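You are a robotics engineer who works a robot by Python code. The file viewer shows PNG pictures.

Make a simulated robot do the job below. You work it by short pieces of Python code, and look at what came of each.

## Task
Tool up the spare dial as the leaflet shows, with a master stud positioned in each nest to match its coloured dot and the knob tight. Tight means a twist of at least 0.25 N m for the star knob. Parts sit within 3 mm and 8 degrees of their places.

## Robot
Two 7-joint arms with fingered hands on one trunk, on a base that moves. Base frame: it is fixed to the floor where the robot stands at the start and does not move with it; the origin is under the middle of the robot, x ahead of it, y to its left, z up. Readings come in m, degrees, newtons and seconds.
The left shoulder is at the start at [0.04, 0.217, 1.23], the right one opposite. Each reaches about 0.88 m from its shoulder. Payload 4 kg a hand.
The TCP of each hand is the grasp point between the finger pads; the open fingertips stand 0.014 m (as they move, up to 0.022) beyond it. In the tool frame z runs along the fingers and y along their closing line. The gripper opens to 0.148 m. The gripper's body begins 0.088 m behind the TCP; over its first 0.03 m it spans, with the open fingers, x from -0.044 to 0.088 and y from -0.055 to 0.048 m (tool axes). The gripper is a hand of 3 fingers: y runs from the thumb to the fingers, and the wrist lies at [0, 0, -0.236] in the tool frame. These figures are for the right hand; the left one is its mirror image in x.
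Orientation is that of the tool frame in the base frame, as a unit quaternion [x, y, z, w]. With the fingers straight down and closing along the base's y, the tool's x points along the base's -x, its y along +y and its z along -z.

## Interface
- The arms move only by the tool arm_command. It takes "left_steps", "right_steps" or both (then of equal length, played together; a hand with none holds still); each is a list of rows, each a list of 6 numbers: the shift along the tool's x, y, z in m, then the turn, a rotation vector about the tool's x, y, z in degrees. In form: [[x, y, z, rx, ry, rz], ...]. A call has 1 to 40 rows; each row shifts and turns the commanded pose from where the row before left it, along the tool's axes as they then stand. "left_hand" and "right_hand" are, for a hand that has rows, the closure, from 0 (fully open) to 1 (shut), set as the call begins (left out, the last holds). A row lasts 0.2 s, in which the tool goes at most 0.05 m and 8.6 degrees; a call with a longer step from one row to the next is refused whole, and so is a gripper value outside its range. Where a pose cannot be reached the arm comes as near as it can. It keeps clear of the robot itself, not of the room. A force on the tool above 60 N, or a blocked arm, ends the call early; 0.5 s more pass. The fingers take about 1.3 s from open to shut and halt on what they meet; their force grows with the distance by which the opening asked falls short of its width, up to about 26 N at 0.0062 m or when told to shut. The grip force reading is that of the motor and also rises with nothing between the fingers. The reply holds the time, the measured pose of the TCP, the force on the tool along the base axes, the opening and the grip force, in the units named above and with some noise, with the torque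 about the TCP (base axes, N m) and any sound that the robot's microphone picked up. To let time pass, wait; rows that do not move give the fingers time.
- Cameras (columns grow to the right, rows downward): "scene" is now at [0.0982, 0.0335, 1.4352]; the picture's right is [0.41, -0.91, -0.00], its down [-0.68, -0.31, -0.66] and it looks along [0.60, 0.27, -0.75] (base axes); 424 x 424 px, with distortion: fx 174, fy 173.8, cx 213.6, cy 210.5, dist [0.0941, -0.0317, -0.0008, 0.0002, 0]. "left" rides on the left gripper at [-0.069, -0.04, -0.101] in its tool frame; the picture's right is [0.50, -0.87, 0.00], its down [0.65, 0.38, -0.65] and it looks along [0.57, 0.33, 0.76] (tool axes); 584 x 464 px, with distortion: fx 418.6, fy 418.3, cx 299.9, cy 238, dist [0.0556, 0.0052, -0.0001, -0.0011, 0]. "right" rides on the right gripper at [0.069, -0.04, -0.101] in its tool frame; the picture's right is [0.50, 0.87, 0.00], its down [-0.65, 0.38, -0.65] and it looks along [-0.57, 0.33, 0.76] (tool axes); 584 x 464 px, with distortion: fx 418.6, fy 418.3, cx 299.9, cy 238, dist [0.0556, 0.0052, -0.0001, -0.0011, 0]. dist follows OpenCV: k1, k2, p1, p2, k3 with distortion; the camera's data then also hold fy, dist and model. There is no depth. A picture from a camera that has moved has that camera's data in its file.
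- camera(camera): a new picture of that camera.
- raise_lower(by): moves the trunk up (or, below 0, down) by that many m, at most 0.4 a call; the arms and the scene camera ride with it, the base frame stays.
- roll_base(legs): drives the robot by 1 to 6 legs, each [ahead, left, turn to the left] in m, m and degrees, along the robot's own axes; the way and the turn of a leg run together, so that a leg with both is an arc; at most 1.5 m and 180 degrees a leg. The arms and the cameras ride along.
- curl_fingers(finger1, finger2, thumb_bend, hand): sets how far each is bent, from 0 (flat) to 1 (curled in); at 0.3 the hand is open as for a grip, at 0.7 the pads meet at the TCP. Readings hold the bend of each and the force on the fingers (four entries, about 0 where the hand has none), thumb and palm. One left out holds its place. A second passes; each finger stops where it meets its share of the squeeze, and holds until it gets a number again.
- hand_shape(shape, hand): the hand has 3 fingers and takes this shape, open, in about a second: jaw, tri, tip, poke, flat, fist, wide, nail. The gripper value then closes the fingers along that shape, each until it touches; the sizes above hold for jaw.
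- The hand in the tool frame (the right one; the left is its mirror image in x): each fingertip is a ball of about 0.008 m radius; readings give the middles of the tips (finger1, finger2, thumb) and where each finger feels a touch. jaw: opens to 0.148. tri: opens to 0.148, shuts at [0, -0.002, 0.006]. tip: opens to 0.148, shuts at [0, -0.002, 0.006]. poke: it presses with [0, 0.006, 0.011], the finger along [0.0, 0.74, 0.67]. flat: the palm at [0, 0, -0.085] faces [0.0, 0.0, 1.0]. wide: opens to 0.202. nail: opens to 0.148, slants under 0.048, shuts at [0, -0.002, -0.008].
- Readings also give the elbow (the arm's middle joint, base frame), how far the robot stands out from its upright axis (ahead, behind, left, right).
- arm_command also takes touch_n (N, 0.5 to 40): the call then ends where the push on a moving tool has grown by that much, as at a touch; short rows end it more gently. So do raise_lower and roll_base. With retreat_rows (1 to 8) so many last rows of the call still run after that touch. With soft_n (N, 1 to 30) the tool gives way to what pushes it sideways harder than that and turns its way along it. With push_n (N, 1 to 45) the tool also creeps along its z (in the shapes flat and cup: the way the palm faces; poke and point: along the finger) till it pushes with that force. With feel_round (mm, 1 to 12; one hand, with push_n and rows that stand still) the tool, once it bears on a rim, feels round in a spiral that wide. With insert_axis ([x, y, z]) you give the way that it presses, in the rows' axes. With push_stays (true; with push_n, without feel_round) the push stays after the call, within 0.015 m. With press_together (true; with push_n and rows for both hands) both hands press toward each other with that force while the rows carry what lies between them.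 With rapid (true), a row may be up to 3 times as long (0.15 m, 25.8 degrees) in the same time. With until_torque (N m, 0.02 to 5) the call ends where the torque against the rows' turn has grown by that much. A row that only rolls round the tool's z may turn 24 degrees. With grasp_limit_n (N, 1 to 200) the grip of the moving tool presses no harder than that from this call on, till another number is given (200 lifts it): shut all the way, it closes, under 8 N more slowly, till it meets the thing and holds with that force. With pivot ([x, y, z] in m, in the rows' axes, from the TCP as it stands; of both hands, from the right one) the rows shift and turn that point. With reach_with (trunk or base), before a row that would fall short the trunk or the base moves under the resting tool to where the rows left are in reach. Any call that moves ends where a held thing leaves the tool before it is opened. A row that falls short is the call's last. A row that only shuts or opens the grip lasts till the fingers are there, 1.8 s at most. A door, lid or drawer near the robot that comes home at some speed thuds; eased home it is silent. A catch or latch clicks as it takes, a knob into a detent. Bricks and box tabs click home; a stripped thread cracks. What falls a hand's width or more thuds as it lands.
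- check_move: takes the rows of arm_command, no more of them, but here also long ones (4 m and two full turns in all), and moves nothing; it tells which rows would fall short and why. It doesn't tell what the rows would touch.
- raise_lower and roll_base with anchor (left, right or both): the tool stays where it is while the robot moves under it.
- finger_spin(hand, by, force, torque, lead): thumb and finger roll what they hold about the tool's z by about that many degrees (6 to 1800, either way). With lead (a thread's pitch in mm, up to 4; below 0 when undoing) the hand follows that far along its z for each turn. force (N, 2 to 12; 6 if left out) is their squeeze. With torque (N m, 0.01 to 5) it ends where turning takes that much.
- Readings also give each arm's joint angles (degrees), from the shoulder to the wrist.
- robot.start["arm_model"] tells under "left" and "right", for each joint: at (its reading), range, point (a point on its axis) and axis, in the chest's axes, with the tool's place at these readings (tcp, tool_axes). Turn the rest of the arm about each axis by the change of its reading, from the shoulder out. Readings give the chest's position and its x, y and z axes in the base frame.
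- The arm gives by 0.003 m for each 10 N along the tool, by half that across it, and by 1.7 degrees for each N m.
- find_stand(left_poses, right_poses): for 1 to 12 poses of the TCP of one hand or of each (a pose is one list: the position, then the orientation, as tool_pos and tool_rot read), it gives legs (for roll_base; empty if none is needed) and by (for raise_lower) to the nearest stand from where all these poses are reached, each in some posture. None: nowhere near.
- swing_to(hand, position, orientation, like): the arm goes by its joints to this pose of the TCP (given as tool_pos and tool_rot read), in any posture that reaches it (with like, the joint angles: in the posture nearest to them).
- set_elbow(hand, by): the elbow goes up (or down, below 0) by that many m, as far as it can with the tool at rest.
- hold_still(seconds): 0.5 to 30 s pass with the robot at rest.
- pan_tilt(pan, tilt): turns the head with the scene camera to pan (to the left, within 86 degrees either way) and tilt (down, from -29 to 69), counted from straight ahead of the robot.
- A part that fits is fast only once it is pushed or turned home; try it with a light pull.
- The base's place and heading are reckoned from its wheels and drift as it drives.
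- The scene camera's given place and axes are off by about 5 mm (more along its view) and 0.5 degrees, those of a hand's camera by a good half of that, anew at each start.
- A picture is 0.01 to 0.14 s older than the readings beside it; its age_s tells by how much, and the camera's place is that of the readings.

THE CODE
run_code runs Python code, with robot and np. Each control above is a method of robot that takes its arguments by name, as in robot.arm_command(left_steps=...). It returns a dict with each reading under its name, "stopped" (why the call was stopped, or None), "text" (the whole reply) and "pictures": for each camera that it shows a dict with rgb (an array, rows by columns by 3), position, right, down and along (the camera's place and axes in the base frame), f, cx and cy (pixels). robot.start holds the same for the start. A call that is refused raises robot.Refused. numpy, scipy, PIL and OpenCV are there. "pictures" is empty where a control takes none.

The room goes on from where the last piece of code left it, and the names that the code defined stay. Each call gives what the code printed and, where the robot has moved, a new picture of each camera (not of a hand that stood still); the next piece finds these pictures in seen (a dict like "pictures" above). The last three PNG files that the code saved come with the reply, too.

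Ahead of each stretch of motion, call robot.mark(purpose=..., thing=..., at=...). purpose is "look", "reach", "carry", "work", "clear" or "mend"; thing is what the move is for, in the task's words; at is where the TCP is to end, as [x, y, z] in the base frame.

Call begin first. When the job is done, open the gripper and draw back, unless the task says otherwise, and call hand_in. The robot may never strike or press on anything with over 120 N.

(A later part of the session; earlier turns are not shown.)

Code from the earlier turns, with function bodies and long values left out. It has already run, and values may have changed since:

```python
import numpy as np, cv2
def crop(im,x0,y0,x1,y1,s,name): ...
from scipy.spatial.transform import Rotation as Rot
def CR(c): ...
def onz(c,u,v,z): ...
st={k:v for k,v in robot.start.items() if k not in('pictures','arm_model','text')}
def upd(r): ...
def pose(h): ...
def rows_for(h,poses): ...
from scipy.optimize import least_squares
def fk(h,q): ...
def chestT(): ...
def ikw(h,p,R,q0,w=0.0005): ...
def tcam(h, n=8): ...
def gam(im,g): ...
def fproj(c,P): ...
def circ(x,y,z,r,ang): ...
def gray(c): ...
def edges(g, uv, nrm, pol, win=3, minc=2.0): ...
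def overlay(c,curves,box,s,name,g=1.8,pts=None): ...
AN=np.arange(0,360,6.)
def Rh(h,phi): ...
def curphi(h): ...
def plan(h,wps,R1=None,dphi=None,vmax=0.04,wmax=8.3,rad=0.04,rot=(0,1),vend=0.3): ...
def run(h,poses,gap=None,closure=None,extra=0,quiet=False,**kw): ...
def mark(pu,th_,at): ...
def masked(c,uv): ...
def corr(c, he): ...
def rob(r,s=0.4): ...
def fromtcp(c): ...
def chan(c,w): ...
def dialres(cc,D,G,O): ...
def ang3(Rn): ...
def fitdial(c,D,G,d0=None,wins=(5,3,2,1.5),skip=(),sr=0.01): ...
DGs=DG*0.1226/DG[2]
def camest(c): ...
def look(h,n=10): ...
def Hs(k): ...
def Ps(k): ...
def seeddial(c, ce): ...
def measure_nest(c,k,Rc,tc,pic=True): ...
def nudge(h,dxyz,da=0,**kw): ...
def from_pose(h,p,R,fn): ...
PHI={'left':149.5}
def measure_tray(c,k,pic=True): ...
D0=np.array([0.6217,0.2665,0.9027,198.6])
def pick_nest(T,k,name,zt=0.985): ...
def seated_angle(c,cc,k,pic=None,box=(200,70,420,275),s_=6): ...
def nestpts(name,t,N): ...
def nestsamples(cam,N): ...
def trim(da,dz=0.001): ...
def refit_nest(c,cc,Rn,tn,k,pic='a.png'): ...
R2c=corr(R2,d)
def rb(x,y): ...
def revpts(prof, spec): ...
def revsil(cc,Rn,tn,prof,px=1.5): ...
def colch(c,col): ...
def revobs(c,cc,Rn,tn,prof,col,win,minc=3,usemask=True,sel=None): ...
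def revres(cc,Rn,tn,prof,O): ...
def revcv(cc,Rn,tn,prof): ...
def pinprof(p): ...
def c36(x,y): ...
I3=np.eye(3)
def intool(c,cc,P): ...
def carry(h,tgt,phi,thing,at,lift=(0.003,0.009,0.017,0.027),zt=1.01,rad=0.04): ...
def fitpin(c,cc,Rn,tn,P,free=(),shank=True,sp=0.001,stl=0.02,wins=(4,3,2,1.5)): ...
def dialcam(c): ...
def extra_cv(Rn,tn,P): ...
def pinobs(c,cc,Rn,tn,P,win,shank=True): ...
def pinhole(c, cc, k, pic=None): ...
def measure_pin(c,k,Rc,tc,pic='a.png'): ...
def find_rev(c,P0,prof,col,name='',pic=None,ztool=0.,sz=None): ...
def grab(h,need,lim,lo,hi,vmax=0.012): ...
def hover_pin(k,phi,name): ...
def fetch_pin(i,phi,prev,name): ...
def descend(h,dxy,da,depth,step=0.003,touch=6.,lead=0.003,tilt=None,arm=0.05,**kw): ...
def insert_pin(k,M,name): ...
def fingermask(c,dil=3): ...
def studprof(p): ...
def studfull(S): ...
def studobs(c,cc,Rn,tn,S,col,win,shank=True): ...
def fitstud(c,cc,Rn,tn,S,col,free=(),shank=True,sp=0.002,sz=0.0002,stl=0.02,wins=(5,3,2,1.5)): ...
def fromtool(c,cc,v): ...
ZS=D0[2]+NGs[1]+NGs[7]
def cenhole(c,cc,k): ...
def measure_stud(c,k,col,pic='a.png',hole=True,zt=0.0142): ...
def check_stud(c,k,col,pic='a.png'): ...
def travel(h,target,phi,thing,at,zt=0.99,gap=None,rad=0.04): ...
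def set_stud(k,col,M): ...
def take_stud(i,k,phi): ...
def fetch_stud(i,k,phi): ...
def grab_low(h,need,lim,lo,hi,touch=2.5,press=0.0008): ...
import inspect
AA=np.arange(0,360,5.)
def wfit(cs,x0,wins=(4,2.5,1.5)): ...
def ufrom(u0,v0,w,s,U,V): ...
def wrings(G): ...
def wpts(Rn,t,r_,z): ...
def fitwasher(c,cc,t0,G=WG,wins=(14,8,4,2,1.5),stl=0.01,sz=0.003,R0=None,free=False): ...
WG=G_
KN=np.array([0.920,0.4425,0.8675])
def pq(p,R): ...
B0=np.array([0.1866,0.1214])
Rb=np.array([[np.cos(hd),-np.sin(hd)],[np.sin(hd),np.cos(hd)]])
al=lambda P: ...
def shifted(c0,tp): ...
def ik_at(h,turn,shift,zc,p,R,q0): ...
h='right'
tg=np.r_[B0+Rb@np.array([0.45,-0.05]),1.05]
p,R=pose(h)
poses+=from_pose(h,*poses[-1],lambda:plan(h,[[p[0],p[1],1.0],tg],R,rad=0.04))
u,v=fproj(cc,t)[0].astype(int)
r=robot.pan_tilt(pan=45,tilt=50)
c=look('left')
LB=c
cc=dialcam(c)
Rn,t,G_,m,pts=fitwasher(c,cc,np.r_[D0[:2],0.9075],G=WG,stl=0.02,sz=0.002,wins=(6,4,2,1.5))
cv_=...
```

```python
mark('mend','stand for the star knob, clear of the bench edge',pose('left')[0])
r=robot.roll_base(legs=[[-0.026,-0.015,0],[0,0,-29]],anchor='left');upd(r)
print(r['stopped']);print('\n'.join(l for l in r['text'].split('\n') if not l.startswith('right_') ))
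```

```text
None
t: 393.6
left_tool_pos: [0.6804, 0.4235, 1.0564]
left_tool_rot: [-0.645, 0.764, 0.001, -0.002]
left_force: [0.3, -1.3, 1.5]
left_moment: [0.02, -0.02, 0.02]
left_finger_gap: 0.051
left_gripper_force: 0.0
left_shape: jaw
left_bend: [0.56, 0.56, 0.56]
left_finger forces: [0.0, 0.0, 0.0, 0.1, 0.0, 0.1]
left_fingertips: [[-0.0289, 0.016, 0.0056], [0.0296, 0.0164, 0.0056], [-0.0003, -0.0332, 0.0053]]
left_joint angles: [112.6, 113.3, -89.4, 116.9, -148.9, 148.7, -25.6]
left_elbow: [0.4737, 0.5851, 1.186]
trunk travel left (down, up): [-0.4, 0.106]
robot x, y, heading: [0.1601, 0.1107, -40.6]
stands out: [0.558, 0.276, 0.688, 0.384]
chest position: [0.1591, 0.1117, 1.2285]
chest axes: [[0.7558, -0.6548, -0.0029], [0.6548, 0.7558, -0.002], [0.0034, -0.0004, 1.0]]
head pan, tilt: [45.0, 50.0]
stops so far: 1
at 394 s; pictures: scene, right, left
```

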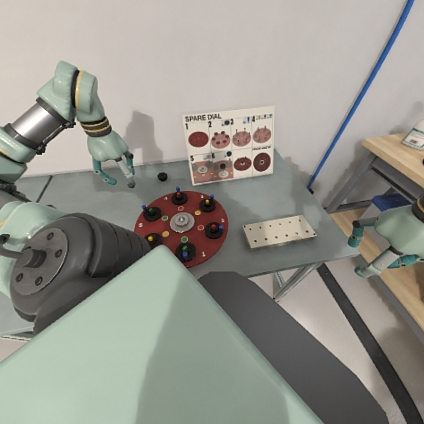

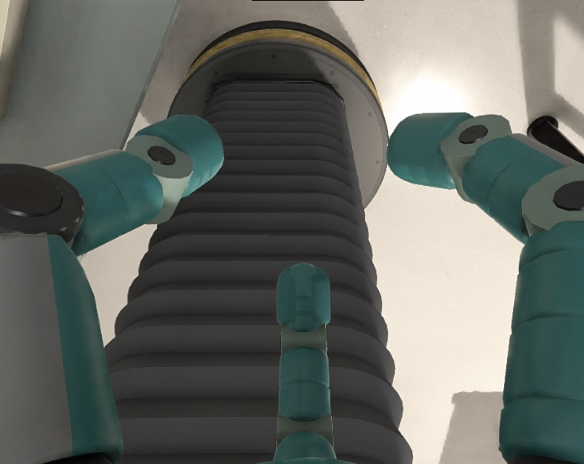

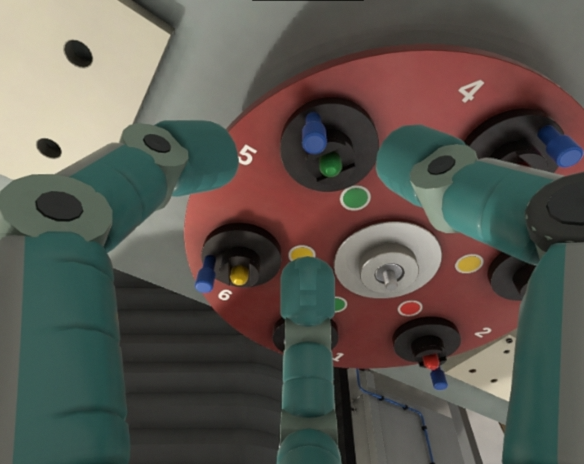

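```python
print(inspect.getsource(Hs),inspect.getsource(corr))
c=look('left');LB2=c;gray(c);chan(c,(1,0,0));chan(c,(0,0.5,0.5));fingermask(c)
ce=camest(c)
# seed from the previous fit of nearly the same view
D0old=np.array(D0,float).copy()
d0=np.r_[cc['position']-ce['position'],0,0,0]
best=None
for dx in (-0.003,0,0.003):
  for dy in (-0.003,0,0.003):
    try: d,m,O,cov=fitdial(ce,D0,DGs,d0+np.r_[dx,dy,0,0,0,0],wins=(8,5,3,1.5),sr=0.03)
    except Exception as ex: continue
    sc=(np.abs(dialres(corr(ce,d),D0,DGs,O))<0.3).sum()
    if best is None or sc>best[0]: best=(sc,d,m)
sc,d,m=best;cc=corr(ce,d);print(sc,m,(cc['position']-ce['position'])*1000,np.degrees(CR(ce)@d[3:]))
yaw=-(CR(ce)@d[3:])[2]
def old2new(P):
    P=np.array(P,float);Rz_=Rot.from_euler('z',yaw).as_matrix();v=Rz_@(P-cc['position'])+ce['position'];v[2]=P[2];return v
D0n=old2new(D0old[:3]);KNn=old2new(KN);print(D0n,np.degrees(yaw),KNn)
cv_=[circ(*Hs(k),ZS+0.008,0.0068,AN[::3]) for k in range(1,7)]+[circ(*Ps(k),0.943,0.005,AN[::3]) for k in range(1,7)]+[circ(*D0[:2],0.933,0.005,AN[::3])]
overlay(cc,cv_,(150,30,584,400),3,'a.png',g=1.3)
SK=tcam('scene',8);print('knob in scene',fproj(SK,KNn),'dial',fproj(SK,np.r_[D0n[:2],0.92]))
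crop(SK['rgb'],130,150,230,250,8,'b.png')
```

```text
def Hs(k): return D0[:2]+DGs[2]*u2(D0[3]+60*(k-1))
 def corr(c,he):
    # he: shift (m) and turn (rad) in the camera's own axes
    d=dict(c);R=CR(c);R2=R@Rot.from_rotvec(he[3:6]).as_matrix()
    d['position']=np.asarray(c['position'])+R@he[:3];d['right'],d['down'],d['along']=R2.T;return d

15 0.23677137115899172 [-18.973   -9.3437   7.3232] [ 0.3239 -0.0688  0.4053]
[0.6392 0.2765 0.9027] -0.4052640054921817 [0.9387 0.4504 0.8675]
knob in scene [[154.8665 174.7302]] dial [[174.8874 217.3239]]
at 394 s; pictures: a.png, b.png
```

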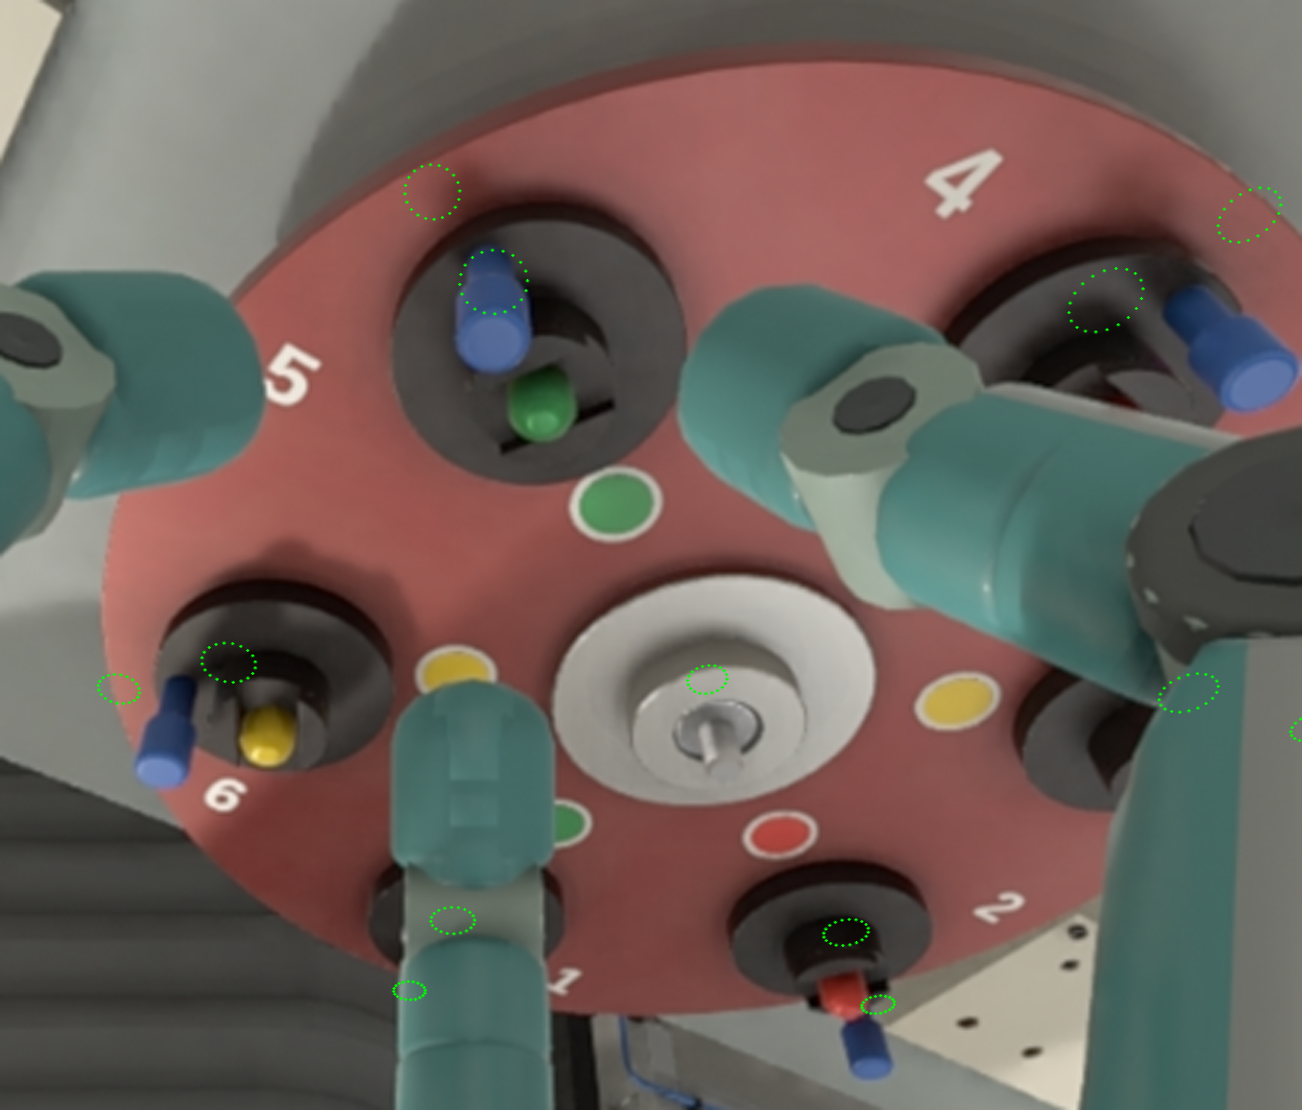

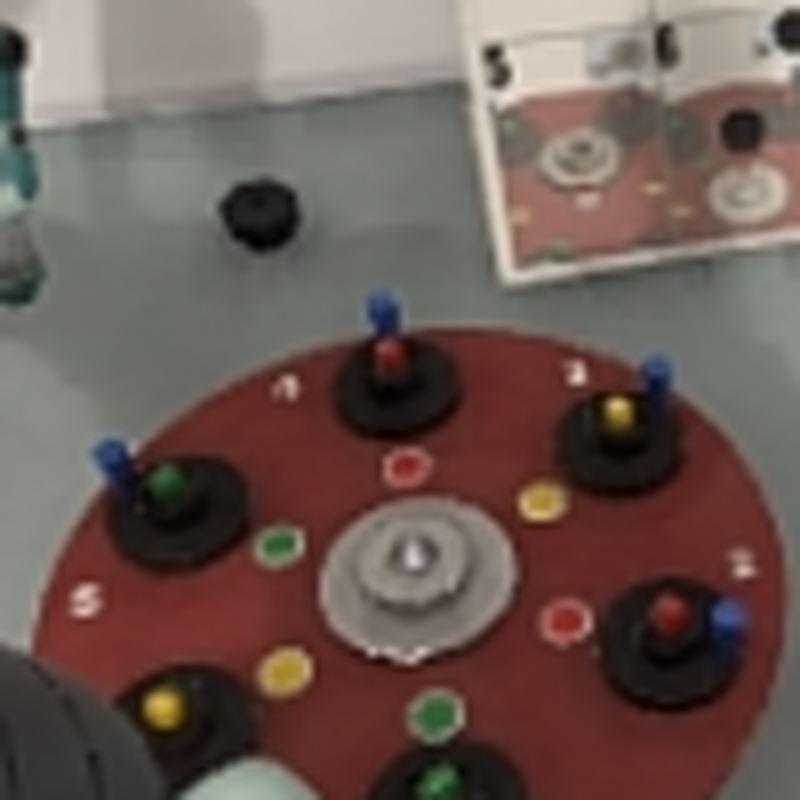

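```python
ccLB=dialcam(LB)
cs=dict(ce)
for k in ('position','right','down','along'): cs[k]=np.array(ccLB[k])
sc,d,m,O,cov=seeddial(c,cs);cc=corr(cs,d);print(sc,m,(cc['position']-ce['position'])*1000)
rv=Rot.from_matrix(CR(cc)@CR(ce).T).as_rotvec();print(np.degrees(rv));yaw=-rv[2]
D0n=old2new(D0old[:3]);KNn=old2new(KN);print(D0n,np.degrees(yaw),KNn)
overlay(cc,cv_,(150,30,584,400),3,'a.png',g=1.3)
print('knob in scene',fproj(SK,KNn),'dial',fproj(SK,np.r_[D0n[:2],0.92]),'seen',130+260/8-.5,150+205/8-.5,130+413/8-.5,150+560/8-.5)
```

```text
dial fit n 109 med 0.21 cam shift mm [-4.6  9.4  1.2] rot [-0.08  0.24  0.9 ] sd [0.2  0.18 0.13]
135 0.14771634916076654 [-12.8081  21.2931   0.4391]
[-0.0612  0.2131  2.009 ]
[0.626  0.2487 0.9027] -2.0089518264950392 [0.9303 0.4142 0.8675]
knob in scene [[161.6353 176.2061]] dial [[181.6763 220.5855]] seen 162.0 175.125 181.125 219.5
at 394 s; pictures: a.png
```

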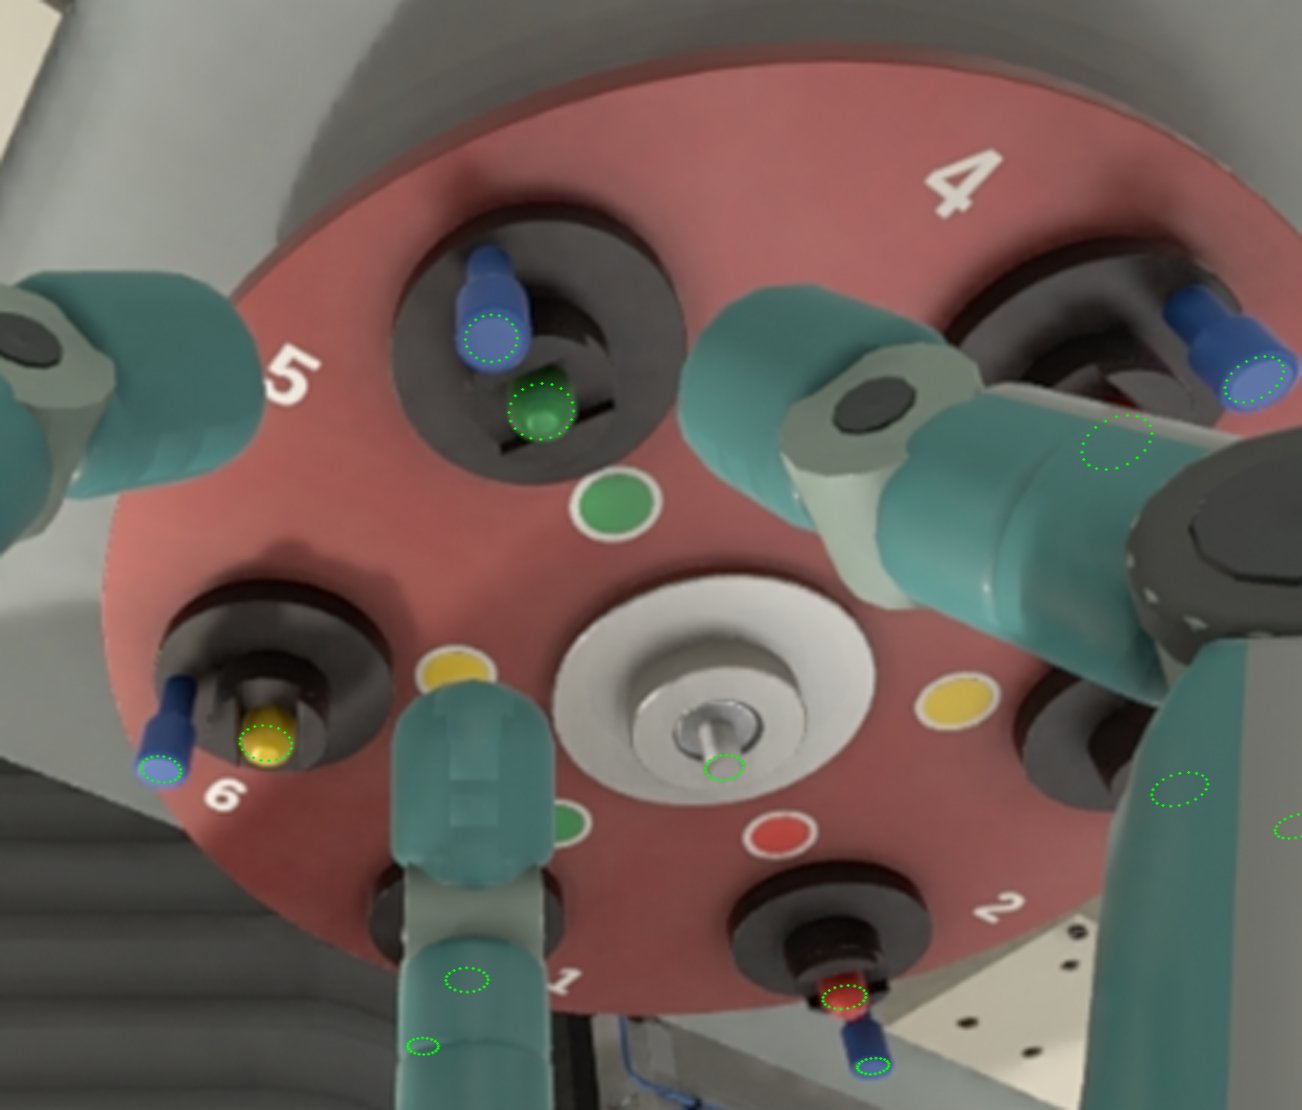

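```python
D0[0],D0[1]=D0n[:2];D0[3]=D0old[3]+np.degrees(yaw);KN=KNn;print(D0)
h='left';PHI[h]=curphi(h);print(PHI)
p,R=pose(h);tg=np.r_[KN[:2],0.905]
poses=plan(h,[[KN[0]-0.02,KN[1],1.0],tg],Rh(h,106),dphi=106-PHI[h],rad=0.08,rot=(0.0,0.8))
rows=rows_for(h,poses);print(len(rows))
more=from_pose(h,*poses[-1],lambda:plan(h,[np.r_[KN[:2],0.862]],None))
more2=from_pose(h,*more[-1],lambda:plan(h,[np.r_[KN[:2],1.0],np.r_[D0[:2],1.0],np.r_[D0[:2],0.94]],Rh(h,150),dphi=44))
print(robot.check_move(left_steps=rows_for(h,poses+more+more2))['text'])
q=np.array(st['left_joint angles']);c0,Rc0=chestT()
for P,R_ in (poses+more+more2)[::2]:
    q,e=ikw(h,P,R_,q);print(P.round(3),q.round(0),'%.3f'%e,(Rc0.apply(fk(h,q)[2])+c0).round(2))
```

```text
[  0.626    0.2487   0.9027 196.591 ]
{'left': np.float64(50.24381670760963), 'right': 349.40000000000003}
11
every row is in reach
left fingertips at the last pose, as now bent (base frame): [[0.596, 0.233, 0.935], [0.654, 0.233, 0.935], [0.625, 0.282, 0.936]]
[0.695 0.423 1.053] [ 115.  111.  -93.  113. -149.  147.  -22.] 0.000 [0.49 0.58 1.18]
[0.758 0.42  1.037] [ 121.  104. -104.  100. -147.  138.   -8.] 0.000 [0.53 0.56 1.19]
[0.824 0.418 1.021] [ 122.   95. -112.   83. -136.  123.    9.] 0.000 [0.57 0.53 1.22]
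[0.886 0.415 0.996] [ 110.   84. -114.   63. -120.  107.   23.] 0.000 [0.61 0.48 1.24]
[0.923 0.414 0.94 ] [  94.   74. -112.   44. -104.   93.   27.] 0.000 [0.65 0.43 1.23]
[0.93  0.414 0.905] [  85.   70. -110.   37.  -97.   89.   25.] 0.000 [0.66 0.41 1.21]
[0.93  0.414 0.871] [  78.   68. -107.   31.  -92.   85.   23.] 0.000 [0.66 0.39 1.18]
[0.93  0.414 0.879] [  80.   69. -108.   33.  -93.   85.   25.] 0.000 [0.66 0.4  1.19]
[0.93  0.414 0.953] [  91.   73. -104.   40. -109.   98.   31.] 0.000 [0.65 0.42 1.22]
[0.891 0.393 1.   ] [ 101.   82. -102.   64. -123.  109.   48.] 0.000 [0.62 0.47 1.24]
[0.823 0.356 1.   ] [ 102.   90. -101.   89. -126.  112.   70.] 0.000 [0.59 0.51 1.23]
[0.755 0.319 1.   ] [ 103.   95. -101.  108. -128.  113.   91.] 0.000 [0.57 0.53 1.22]
[0.688 0.282 1.   ] [ 104.   96. -102.  125. -127.  114.  112.] 0.000 [0.56 0.53 1.22]
[0.628 0.25  0.978] [ 103.   94. -106.  138. -127.  108.  137.] 0.000 [0.57 0.52 1.22]
[0.626 0.249 0.94 ] [  99.   93. -111.  137. -130.   99.  146.] 0.000 [0.58 0.52 1.22]
at 394 s; pictures: scene
```

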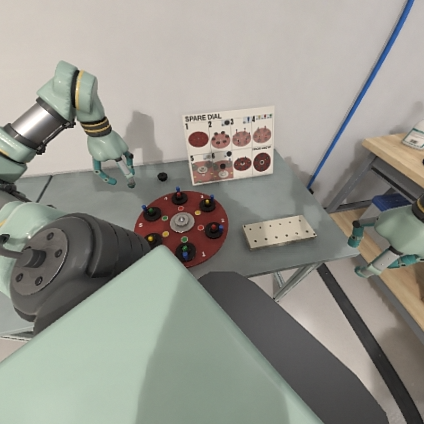

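```python
mark('reach','star knob',np.r_[KN[:2],0.867])
poses=plan(h,[[KN[0]-0.005,KN[1],0.99],tg],Rh(h,106),dphi=106-PHI[h],rad=0.07,rot=(0.0,0.75),vmax=0.035)
r=run(h,poses,gap=0.062,extra=2);PHI[h]=106
c=look('left');LK=c;ce=camest(c)
print(fproj(ce,KN),r['left_fingertips'])
u,v=fproj(ce,KN)[0].astype(int)
overlay(ce,[circ(*KN,0.02,AA)],(u-110,v-110,u+110,v+100),6,'a.png',g=2.0)
```

```text
t 397.2 stopped None
left p [0.9307 0.4135 0.9072] yaw/tilt [136.1  -0.1  -0. ] F [0.6, 0.2, -0.8] M [-0.04, 0.02, -0.02] gap 0.0596 gf 0.1 ff [0.0, 0.0, 0.0, 0.0, 0.0, 0.0] q [86.0, 72.4, -108.9, 40.2, -98.8, 88.3, 26.7]
  + left_mean force : [-0.03, -0.29, -0.21]
  + right_mean force : [0.34, 0.04, 0.02]
  + left joints allow a turn about the tool's z of : [200.0, -140.0]
  + stops so far : 1
[[306.2285 152.8251]] [[-0.0344, 0.019, 0.0056], [0.034, 0.0187, 0.0064], [-0.0004, -0.0393, 0.0065]]
at 397 s; pictures: scene, left, a.png
```

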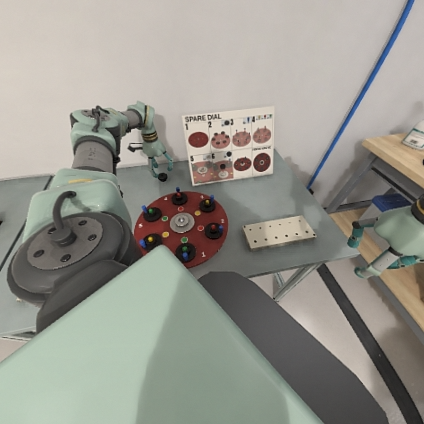

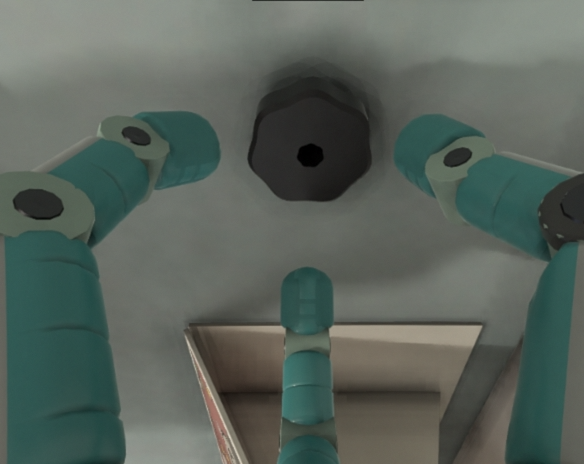

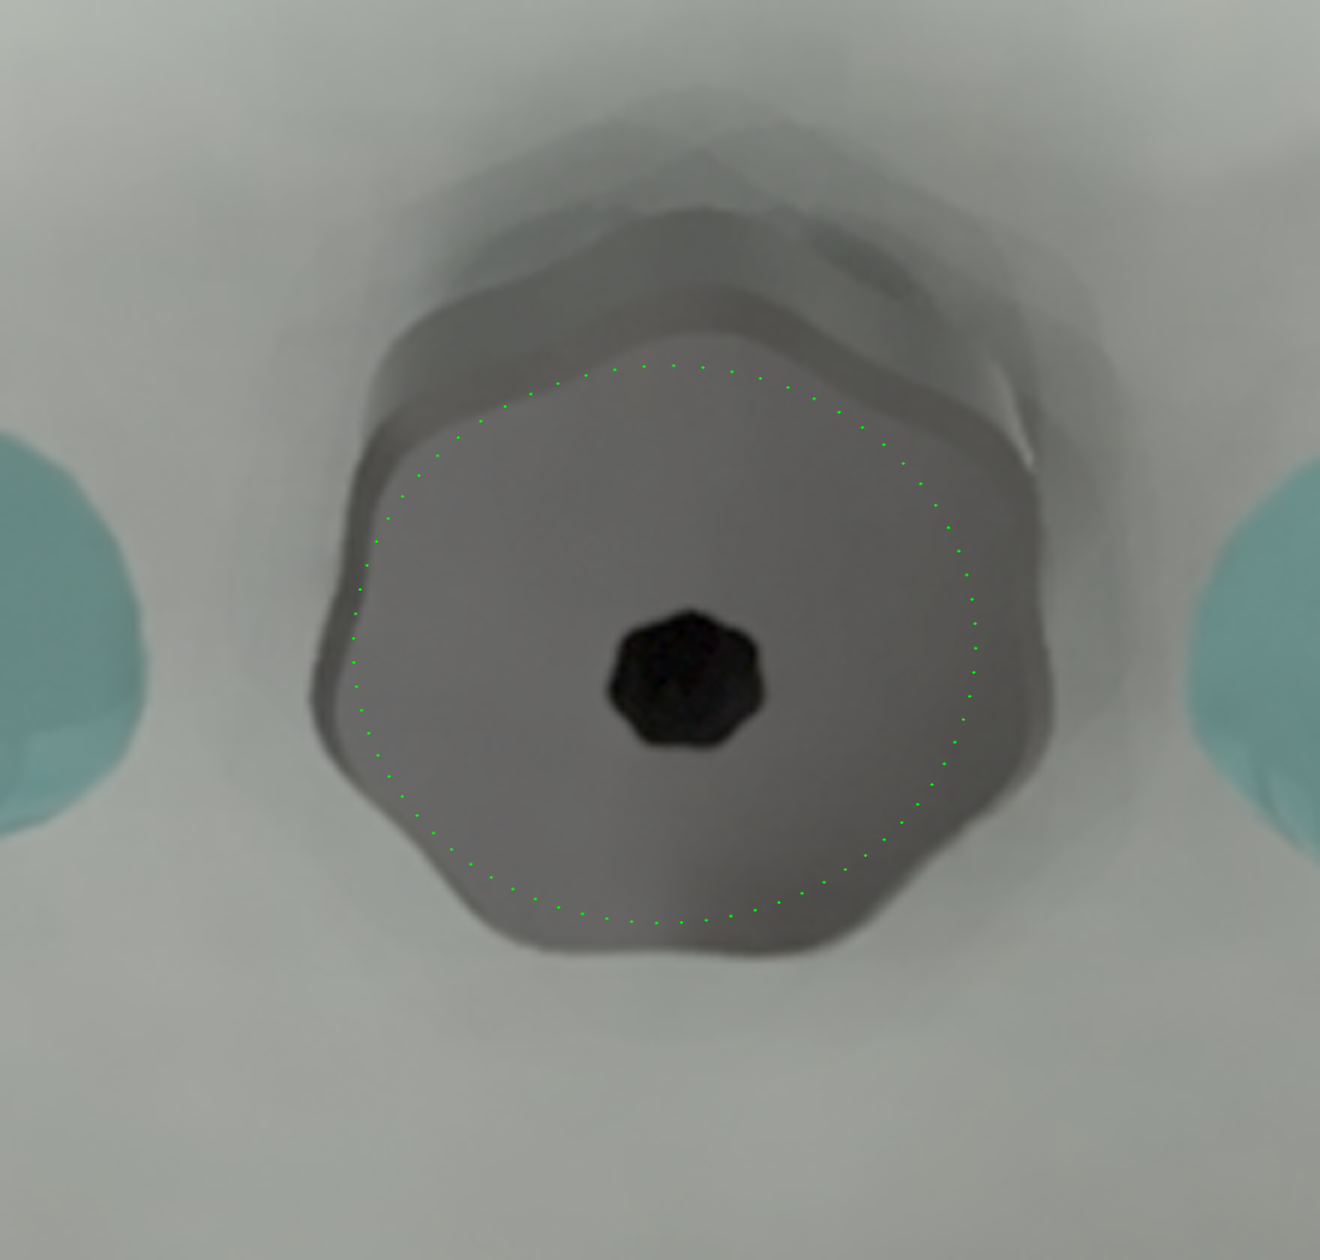

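```python
AK=np.arange(0,360,2.)
def kring(Rn,t,r0,amp,th0,z,A=AK):
    r_=r0*(1+amp*np.cos(7*np.radians(A-th0)));return np.c_[r_*np.cos(np.radians(A)),r_*np.sin(np.radians(A)),np.full(len(A),z)]@Rn.T+t
def normals(cc,P,Pout):
    uv=fproj(cc,P);tt=np.roll(uv,-1,0)-np.roll(uv,1,0);n=np.c_[tt[:,1],-tt[:,0]];n/=np.linalg.norm(n,axis=1)[:,None];n*=np.sign(((fproj(cc,Pout)-uv)*n).sum(1))[:,None];return uv,n
KG=dict(r0=0.023,amp=0.04,k=0.915,ch=0.002,hs=0.009)
def kobs(c,cc,Rn,t,th0,G,w,rings=('top','side','low','hole')):
    g=gam(np.asarray(c['rgbf'],float),2.0).astype(float).mean(2) if False else 255*(np.asarray(c['rgbf'],float).mean(2)/255)**0.5
    fingermask(c);az=np.degrees(np.arctan2(*(cc['position']-t)[1::-1]));da=np.abs((AK-az+180)%360-180);O=[]
    for nm in rings:
        P=kpts(nm,Rn,t,th0,G);uv,n=normals(cc,P,t+(P-t)*[1.03,1.03,1])
        pol,sel={'top':(-1,da<60),'side':(1,da>80),'low':(1,da<45),'hole':(1,da>=0)}[nm]
        e,ok,b=edges(g,uv,n,pol,w,2.5);ok&=sel&~masked(c,e)&~masked(c,uv);O.append((nm,ok,e,n))
    return O
def kpts(nm,Rn,t,th0,G):
    return {'top':lambda:kring(Rn,t,G['r0']*G['k'],G['amp'],th0,0),'side':lambda:np.where((np.abs((AK-G.get('az',106)+180)%360-180)>125)[:,None],kring(Rn,t,G['r0']*G['k'],G['amp'],th0,0),kring(Rn,t,G['r0'],G['amp'],th0,-G['ch'])),
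            'low':lambda:kring(Rn,t,G['r0'],G['amp'],th0,-G['hs']),'hole':lambda:kring(Rn,t,G.get('rh',0.0048),G['amp'],th0,G.get('zh',0))}[nm]()
P=onz(ce,u-110+687/6-0.5,v-110+680/6-0.5,0.8675);print(P)
t=P.copy();th0=106-2
cvs=[kring(I3,t,KG['r0']*KG['k'],KG['amp'],th0,0),kring(I3,t,KG['r0'],KG['amp'],th0,-KG['ch']),kring(I3,t,KG['r0'],KG['amp'],th0,-KG['hs']),kring(I3,t,0.0048,KG['amp'],th0,0),circ(t[0],t[1],0.842,0.016,AA)]
overlay(ce,cvs,(u-110,v-110,u+110,v+100),6,'a.png',g=2.0)
t2=onz(R2c,*ufrom(394,357,30,560,843-560,331),0.8675);print(t2,'depth',(t2-R2c['position'])@np.asarray(R2c['along']))
cvs=[kring(I3,t2,KG['r0']*KG['k'],KG['amp'],th0+2,0,AK[::2]),kring(I3,t2,KG['r0'],KG['amp'],th0+2,-KG['hs'],AK[::2]),circ(t2[0],t2[1],0.842,0.015,AA)]
overlay(R2c,cvs,(369,332,419,382),20,'b.png',g=1.8)
```

```text
[0.932  0.4137 0.8675]
[0.9227 0.4457 0.8675] depth 0.7037357534533628
at 397 s; pictures: a.png, b.png
```

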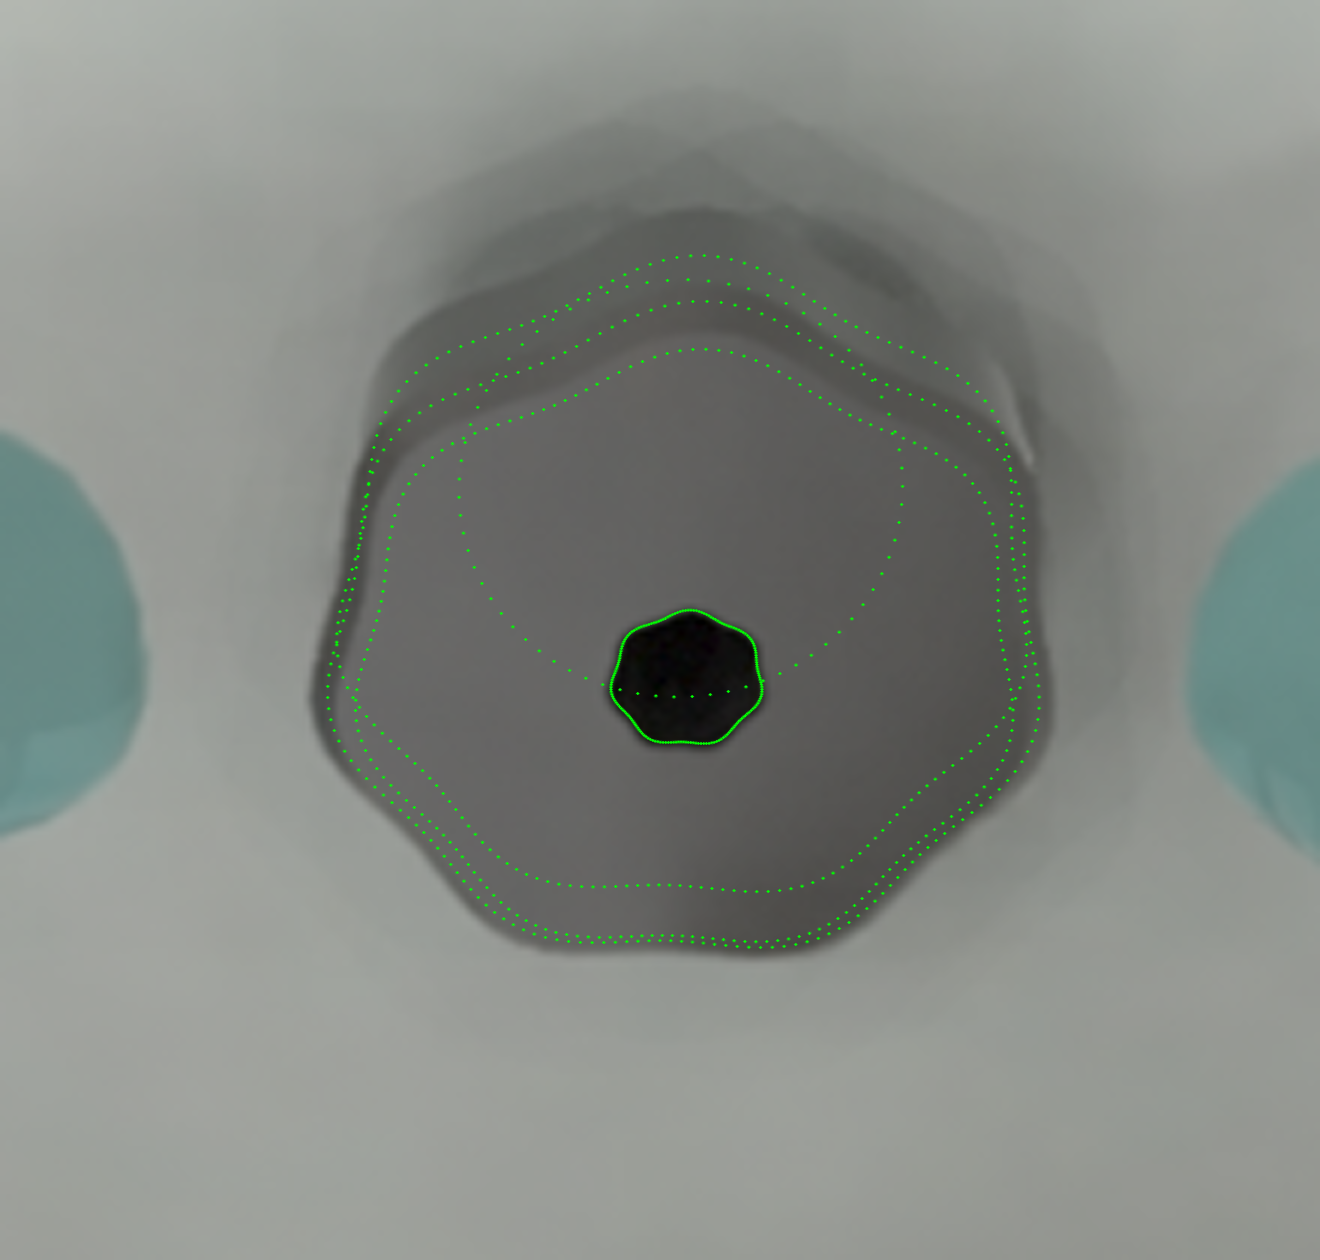

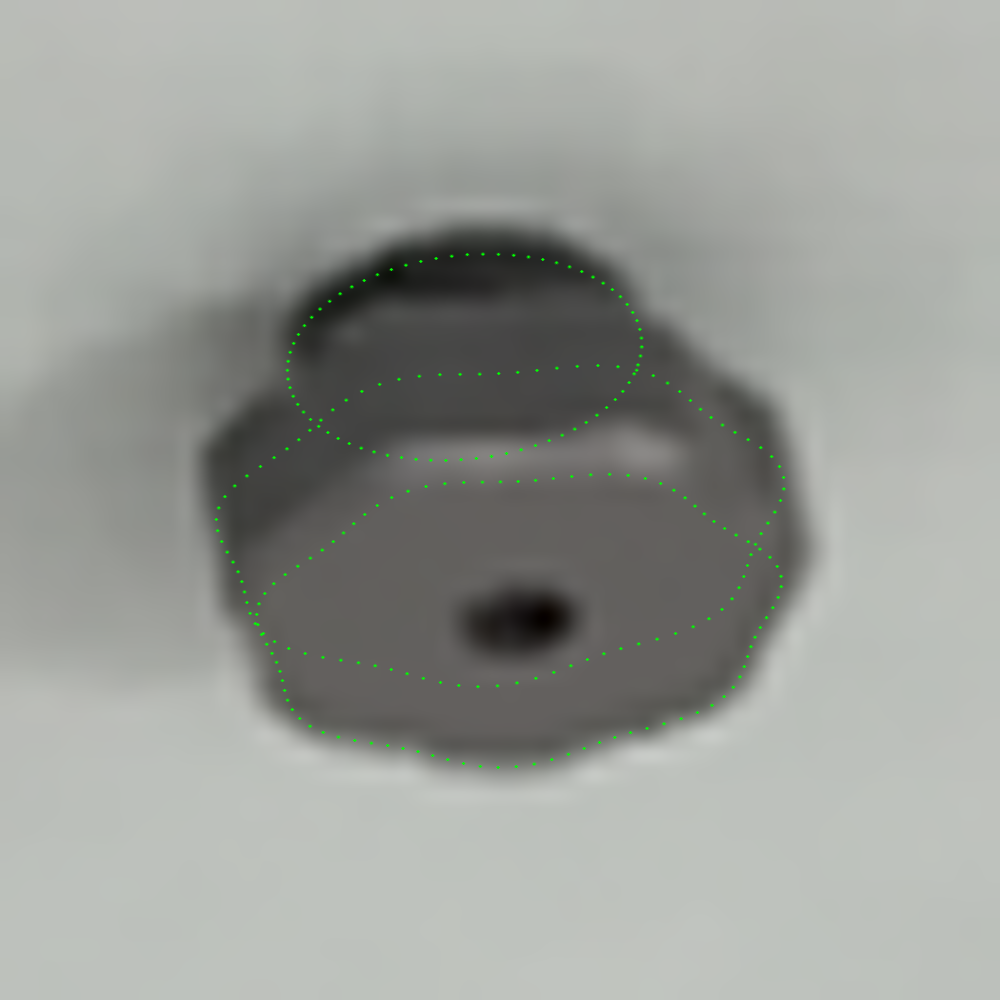

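```python
def fitknob(c,cc,t0,th0,G,wins=(6,4,2.5,1.5),free=(),sz=0.003,stl=0.003,R0=None,rings=('top','side','low','hole')):
    R0=np.eye(3) if R0 is None else R0;x=np.zeros(6+len(free));G=dict(G);G['az']=np.degrees(np.arctan2(*(cc['position']-t0)[1::-1]))
    def un(x):
        G_=dict(G)
        for i,k in enumerate(free): G_[k]=G[k]+x[6+i]*(10 if k in('k','amp') else 1)
        if 'amp' in free: G_['r0']=G['r0']*(1+G['amp'])/(1+G_['amp'])
        return Rot.from_rotvec([x[3],x[4],0]).as_matrix()@R0,t0+x[:3],th0+np.degrees(x[5]),G_
    for w in wins:
        O=kobs(c,cc,*un(x),w,rings)
        def res(x):
            Rn,t,th,G_=un(x)
            return np.concatenate([rob(((fproj(cc,kpts(nm,Rn,t,th,G_))-e)*n).sum(1)[ok],0.3)*(0.5 if nm=='hole' else 1) for nm,ok,e,n in O]+[0.3*x[3:5]/stl,[0.3*x[2]/sz],x[6:]/0.005])
        s=least_squares(res,x,x_scale=0.001);x=s.x
    Rn,t,th,G_=un(x);return Rn,t,th,G_,np.median(np.abs(s.fun)),np.vstack([e[ok] for nm,ok,e,n in O]),np.exp(-(s.fun/0.25)**2).sum()
def kcv(Rn,t,th,G): return [kring(Rn,t,G['r0']*G['k'],G['amp'],th,0),kring(Rn,t,G['r0'],G['amp'],th,-G['ch']),kring(Rn,t,G['r0'],G['amp'],th,-G['hs']),kring(Rn,t,G['rh'],G['amp'],th,G['zh'])]
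KG=dict(r0=0.02405,amp=0.04,k=0.915,ch=0.002,hs=0.0145,rh=0.0049,zh=0.)
Rn,t,th,KG,m,pts,sc=fitknob(c,ce,P,104,KG,free=('k','hs','amp','rh','zh'),wins=(4,3,2,1.5),stl=0.001)
print(t,th,KG,m,sc,np.degrees(Rn[:2,2]),'in tool',intool(c,ce,t))
overlay(ce,kcv(Rn,t,th,KG),(u-110,v-110,u+110,v+100),6,'a.png',g=2.0,pts=pts)
```

```text
[0.9321 0.4134 0.8674] 103.79364468518618 {'r0': np.float64(0.024045691602272417), 'amp': np.float64(0.040186342472938424), 'k': np.float64(0.9293617131775139), 'ch': 0.002, 'hs': np.float64(0.014836845105001748), 'rh': np.float64(0.004952717814944308), 'zh': np.float64(-0.0001795394503271613), 'az': np.float64(108.74896620156167)} 0.055451677771109556 296.49958845738155 [ 0.0013 -0.055 ] in tool [ 0.0012 -0.0011  0.0393]
at 397 s; pictures: a.png
```

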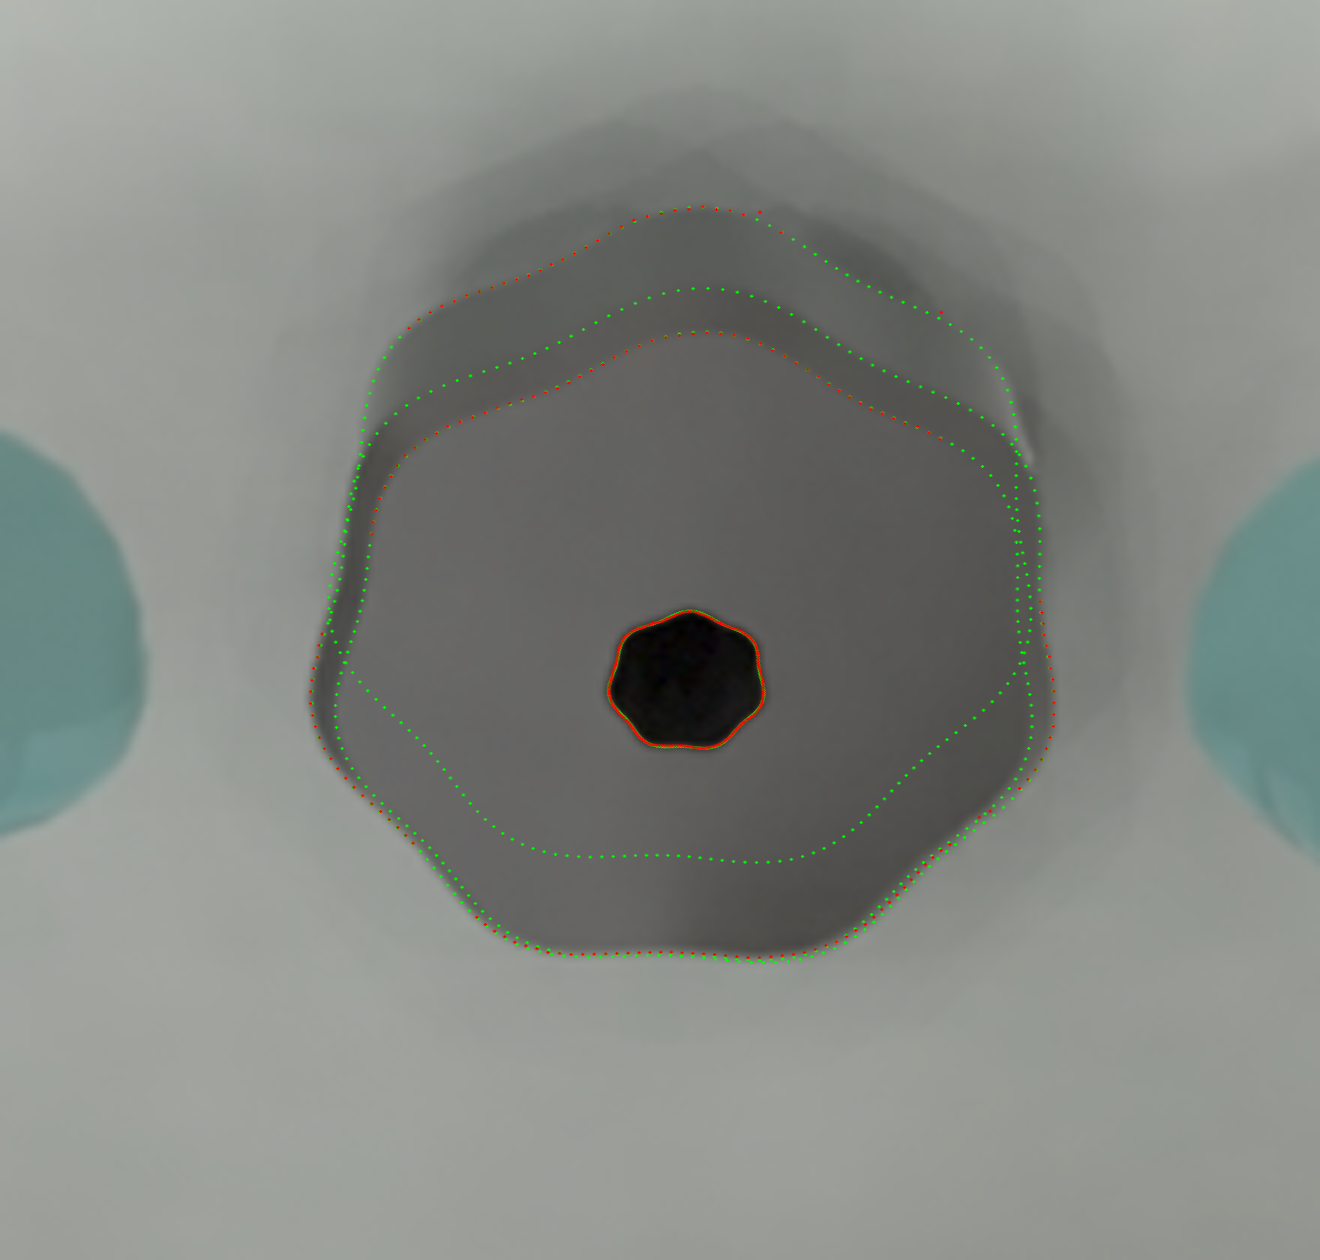

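```python
tl=intool(c,ce,t);need=fromtcp(c)['Rt']@(tl-[0,0,-0.0025]);print(need)
r=grab('left',need,15,0.036,0.052,vmax=0.012)
c=look('left');LK2=c;ce=camest(c)
Rn2,t2,th2,_,m,pts,sc=fitknob(c,ce,fromtool(c,ce,[0,0,-0.0025]),th,KG,wins=(8,5,3,1.5),stl=0.02)
print(t2,th2,m,sc,np.degrees(Rn2[:2,2]),'in tool',intool(c,ce,t2))
u,v=fproj(ce,t2)[0].astype(int)
overlay(ce,kcv(Rn2,t2,th2,KG),(u-130,v-130,u+130,v+110),5,'a.png',g=2.0,pts=pts)
```

```text
[ 0.0017 -0.0001 -0.0418]
t 400.2 stopped None
left p [0.9311 0.4122 0.8646] yaw/tilt [136.2  -0.1  -0.1] F [0.2, 0.6, 0.8] M [-0.05, 0.01, -0.01] gap 0.0441 gf 15.2 ff [13.6, 12.8, 0.0, 0.1, 13.4, 0.0] q [76.8, 68.9, -106.3, 34.1, -91.9, 82.9, 25.1]
  + left_mean force : [-0.14, 0.15, 0.18]
  + left_touch : [[-0.0234, 0.0115, 0.0061], [0.0225, 0.0135, 0.0054], [-0.0013, -0.0237, 0.0063]]
  + right_mean force : [-0.15, -0.02, -0.22]
  + left joints allow a turn about the tool's z of : [190.0, -140.0]
  + stops so far : 1
[0.9284 0.4142 0.8709] 104.65529565592128 0.26368341578749654 60.10146165478847 [-1.7293  2.4749] in tool [-0.0028  0.0003 -0.0065]
at 400 s; pictures: scene, left, a.png
```

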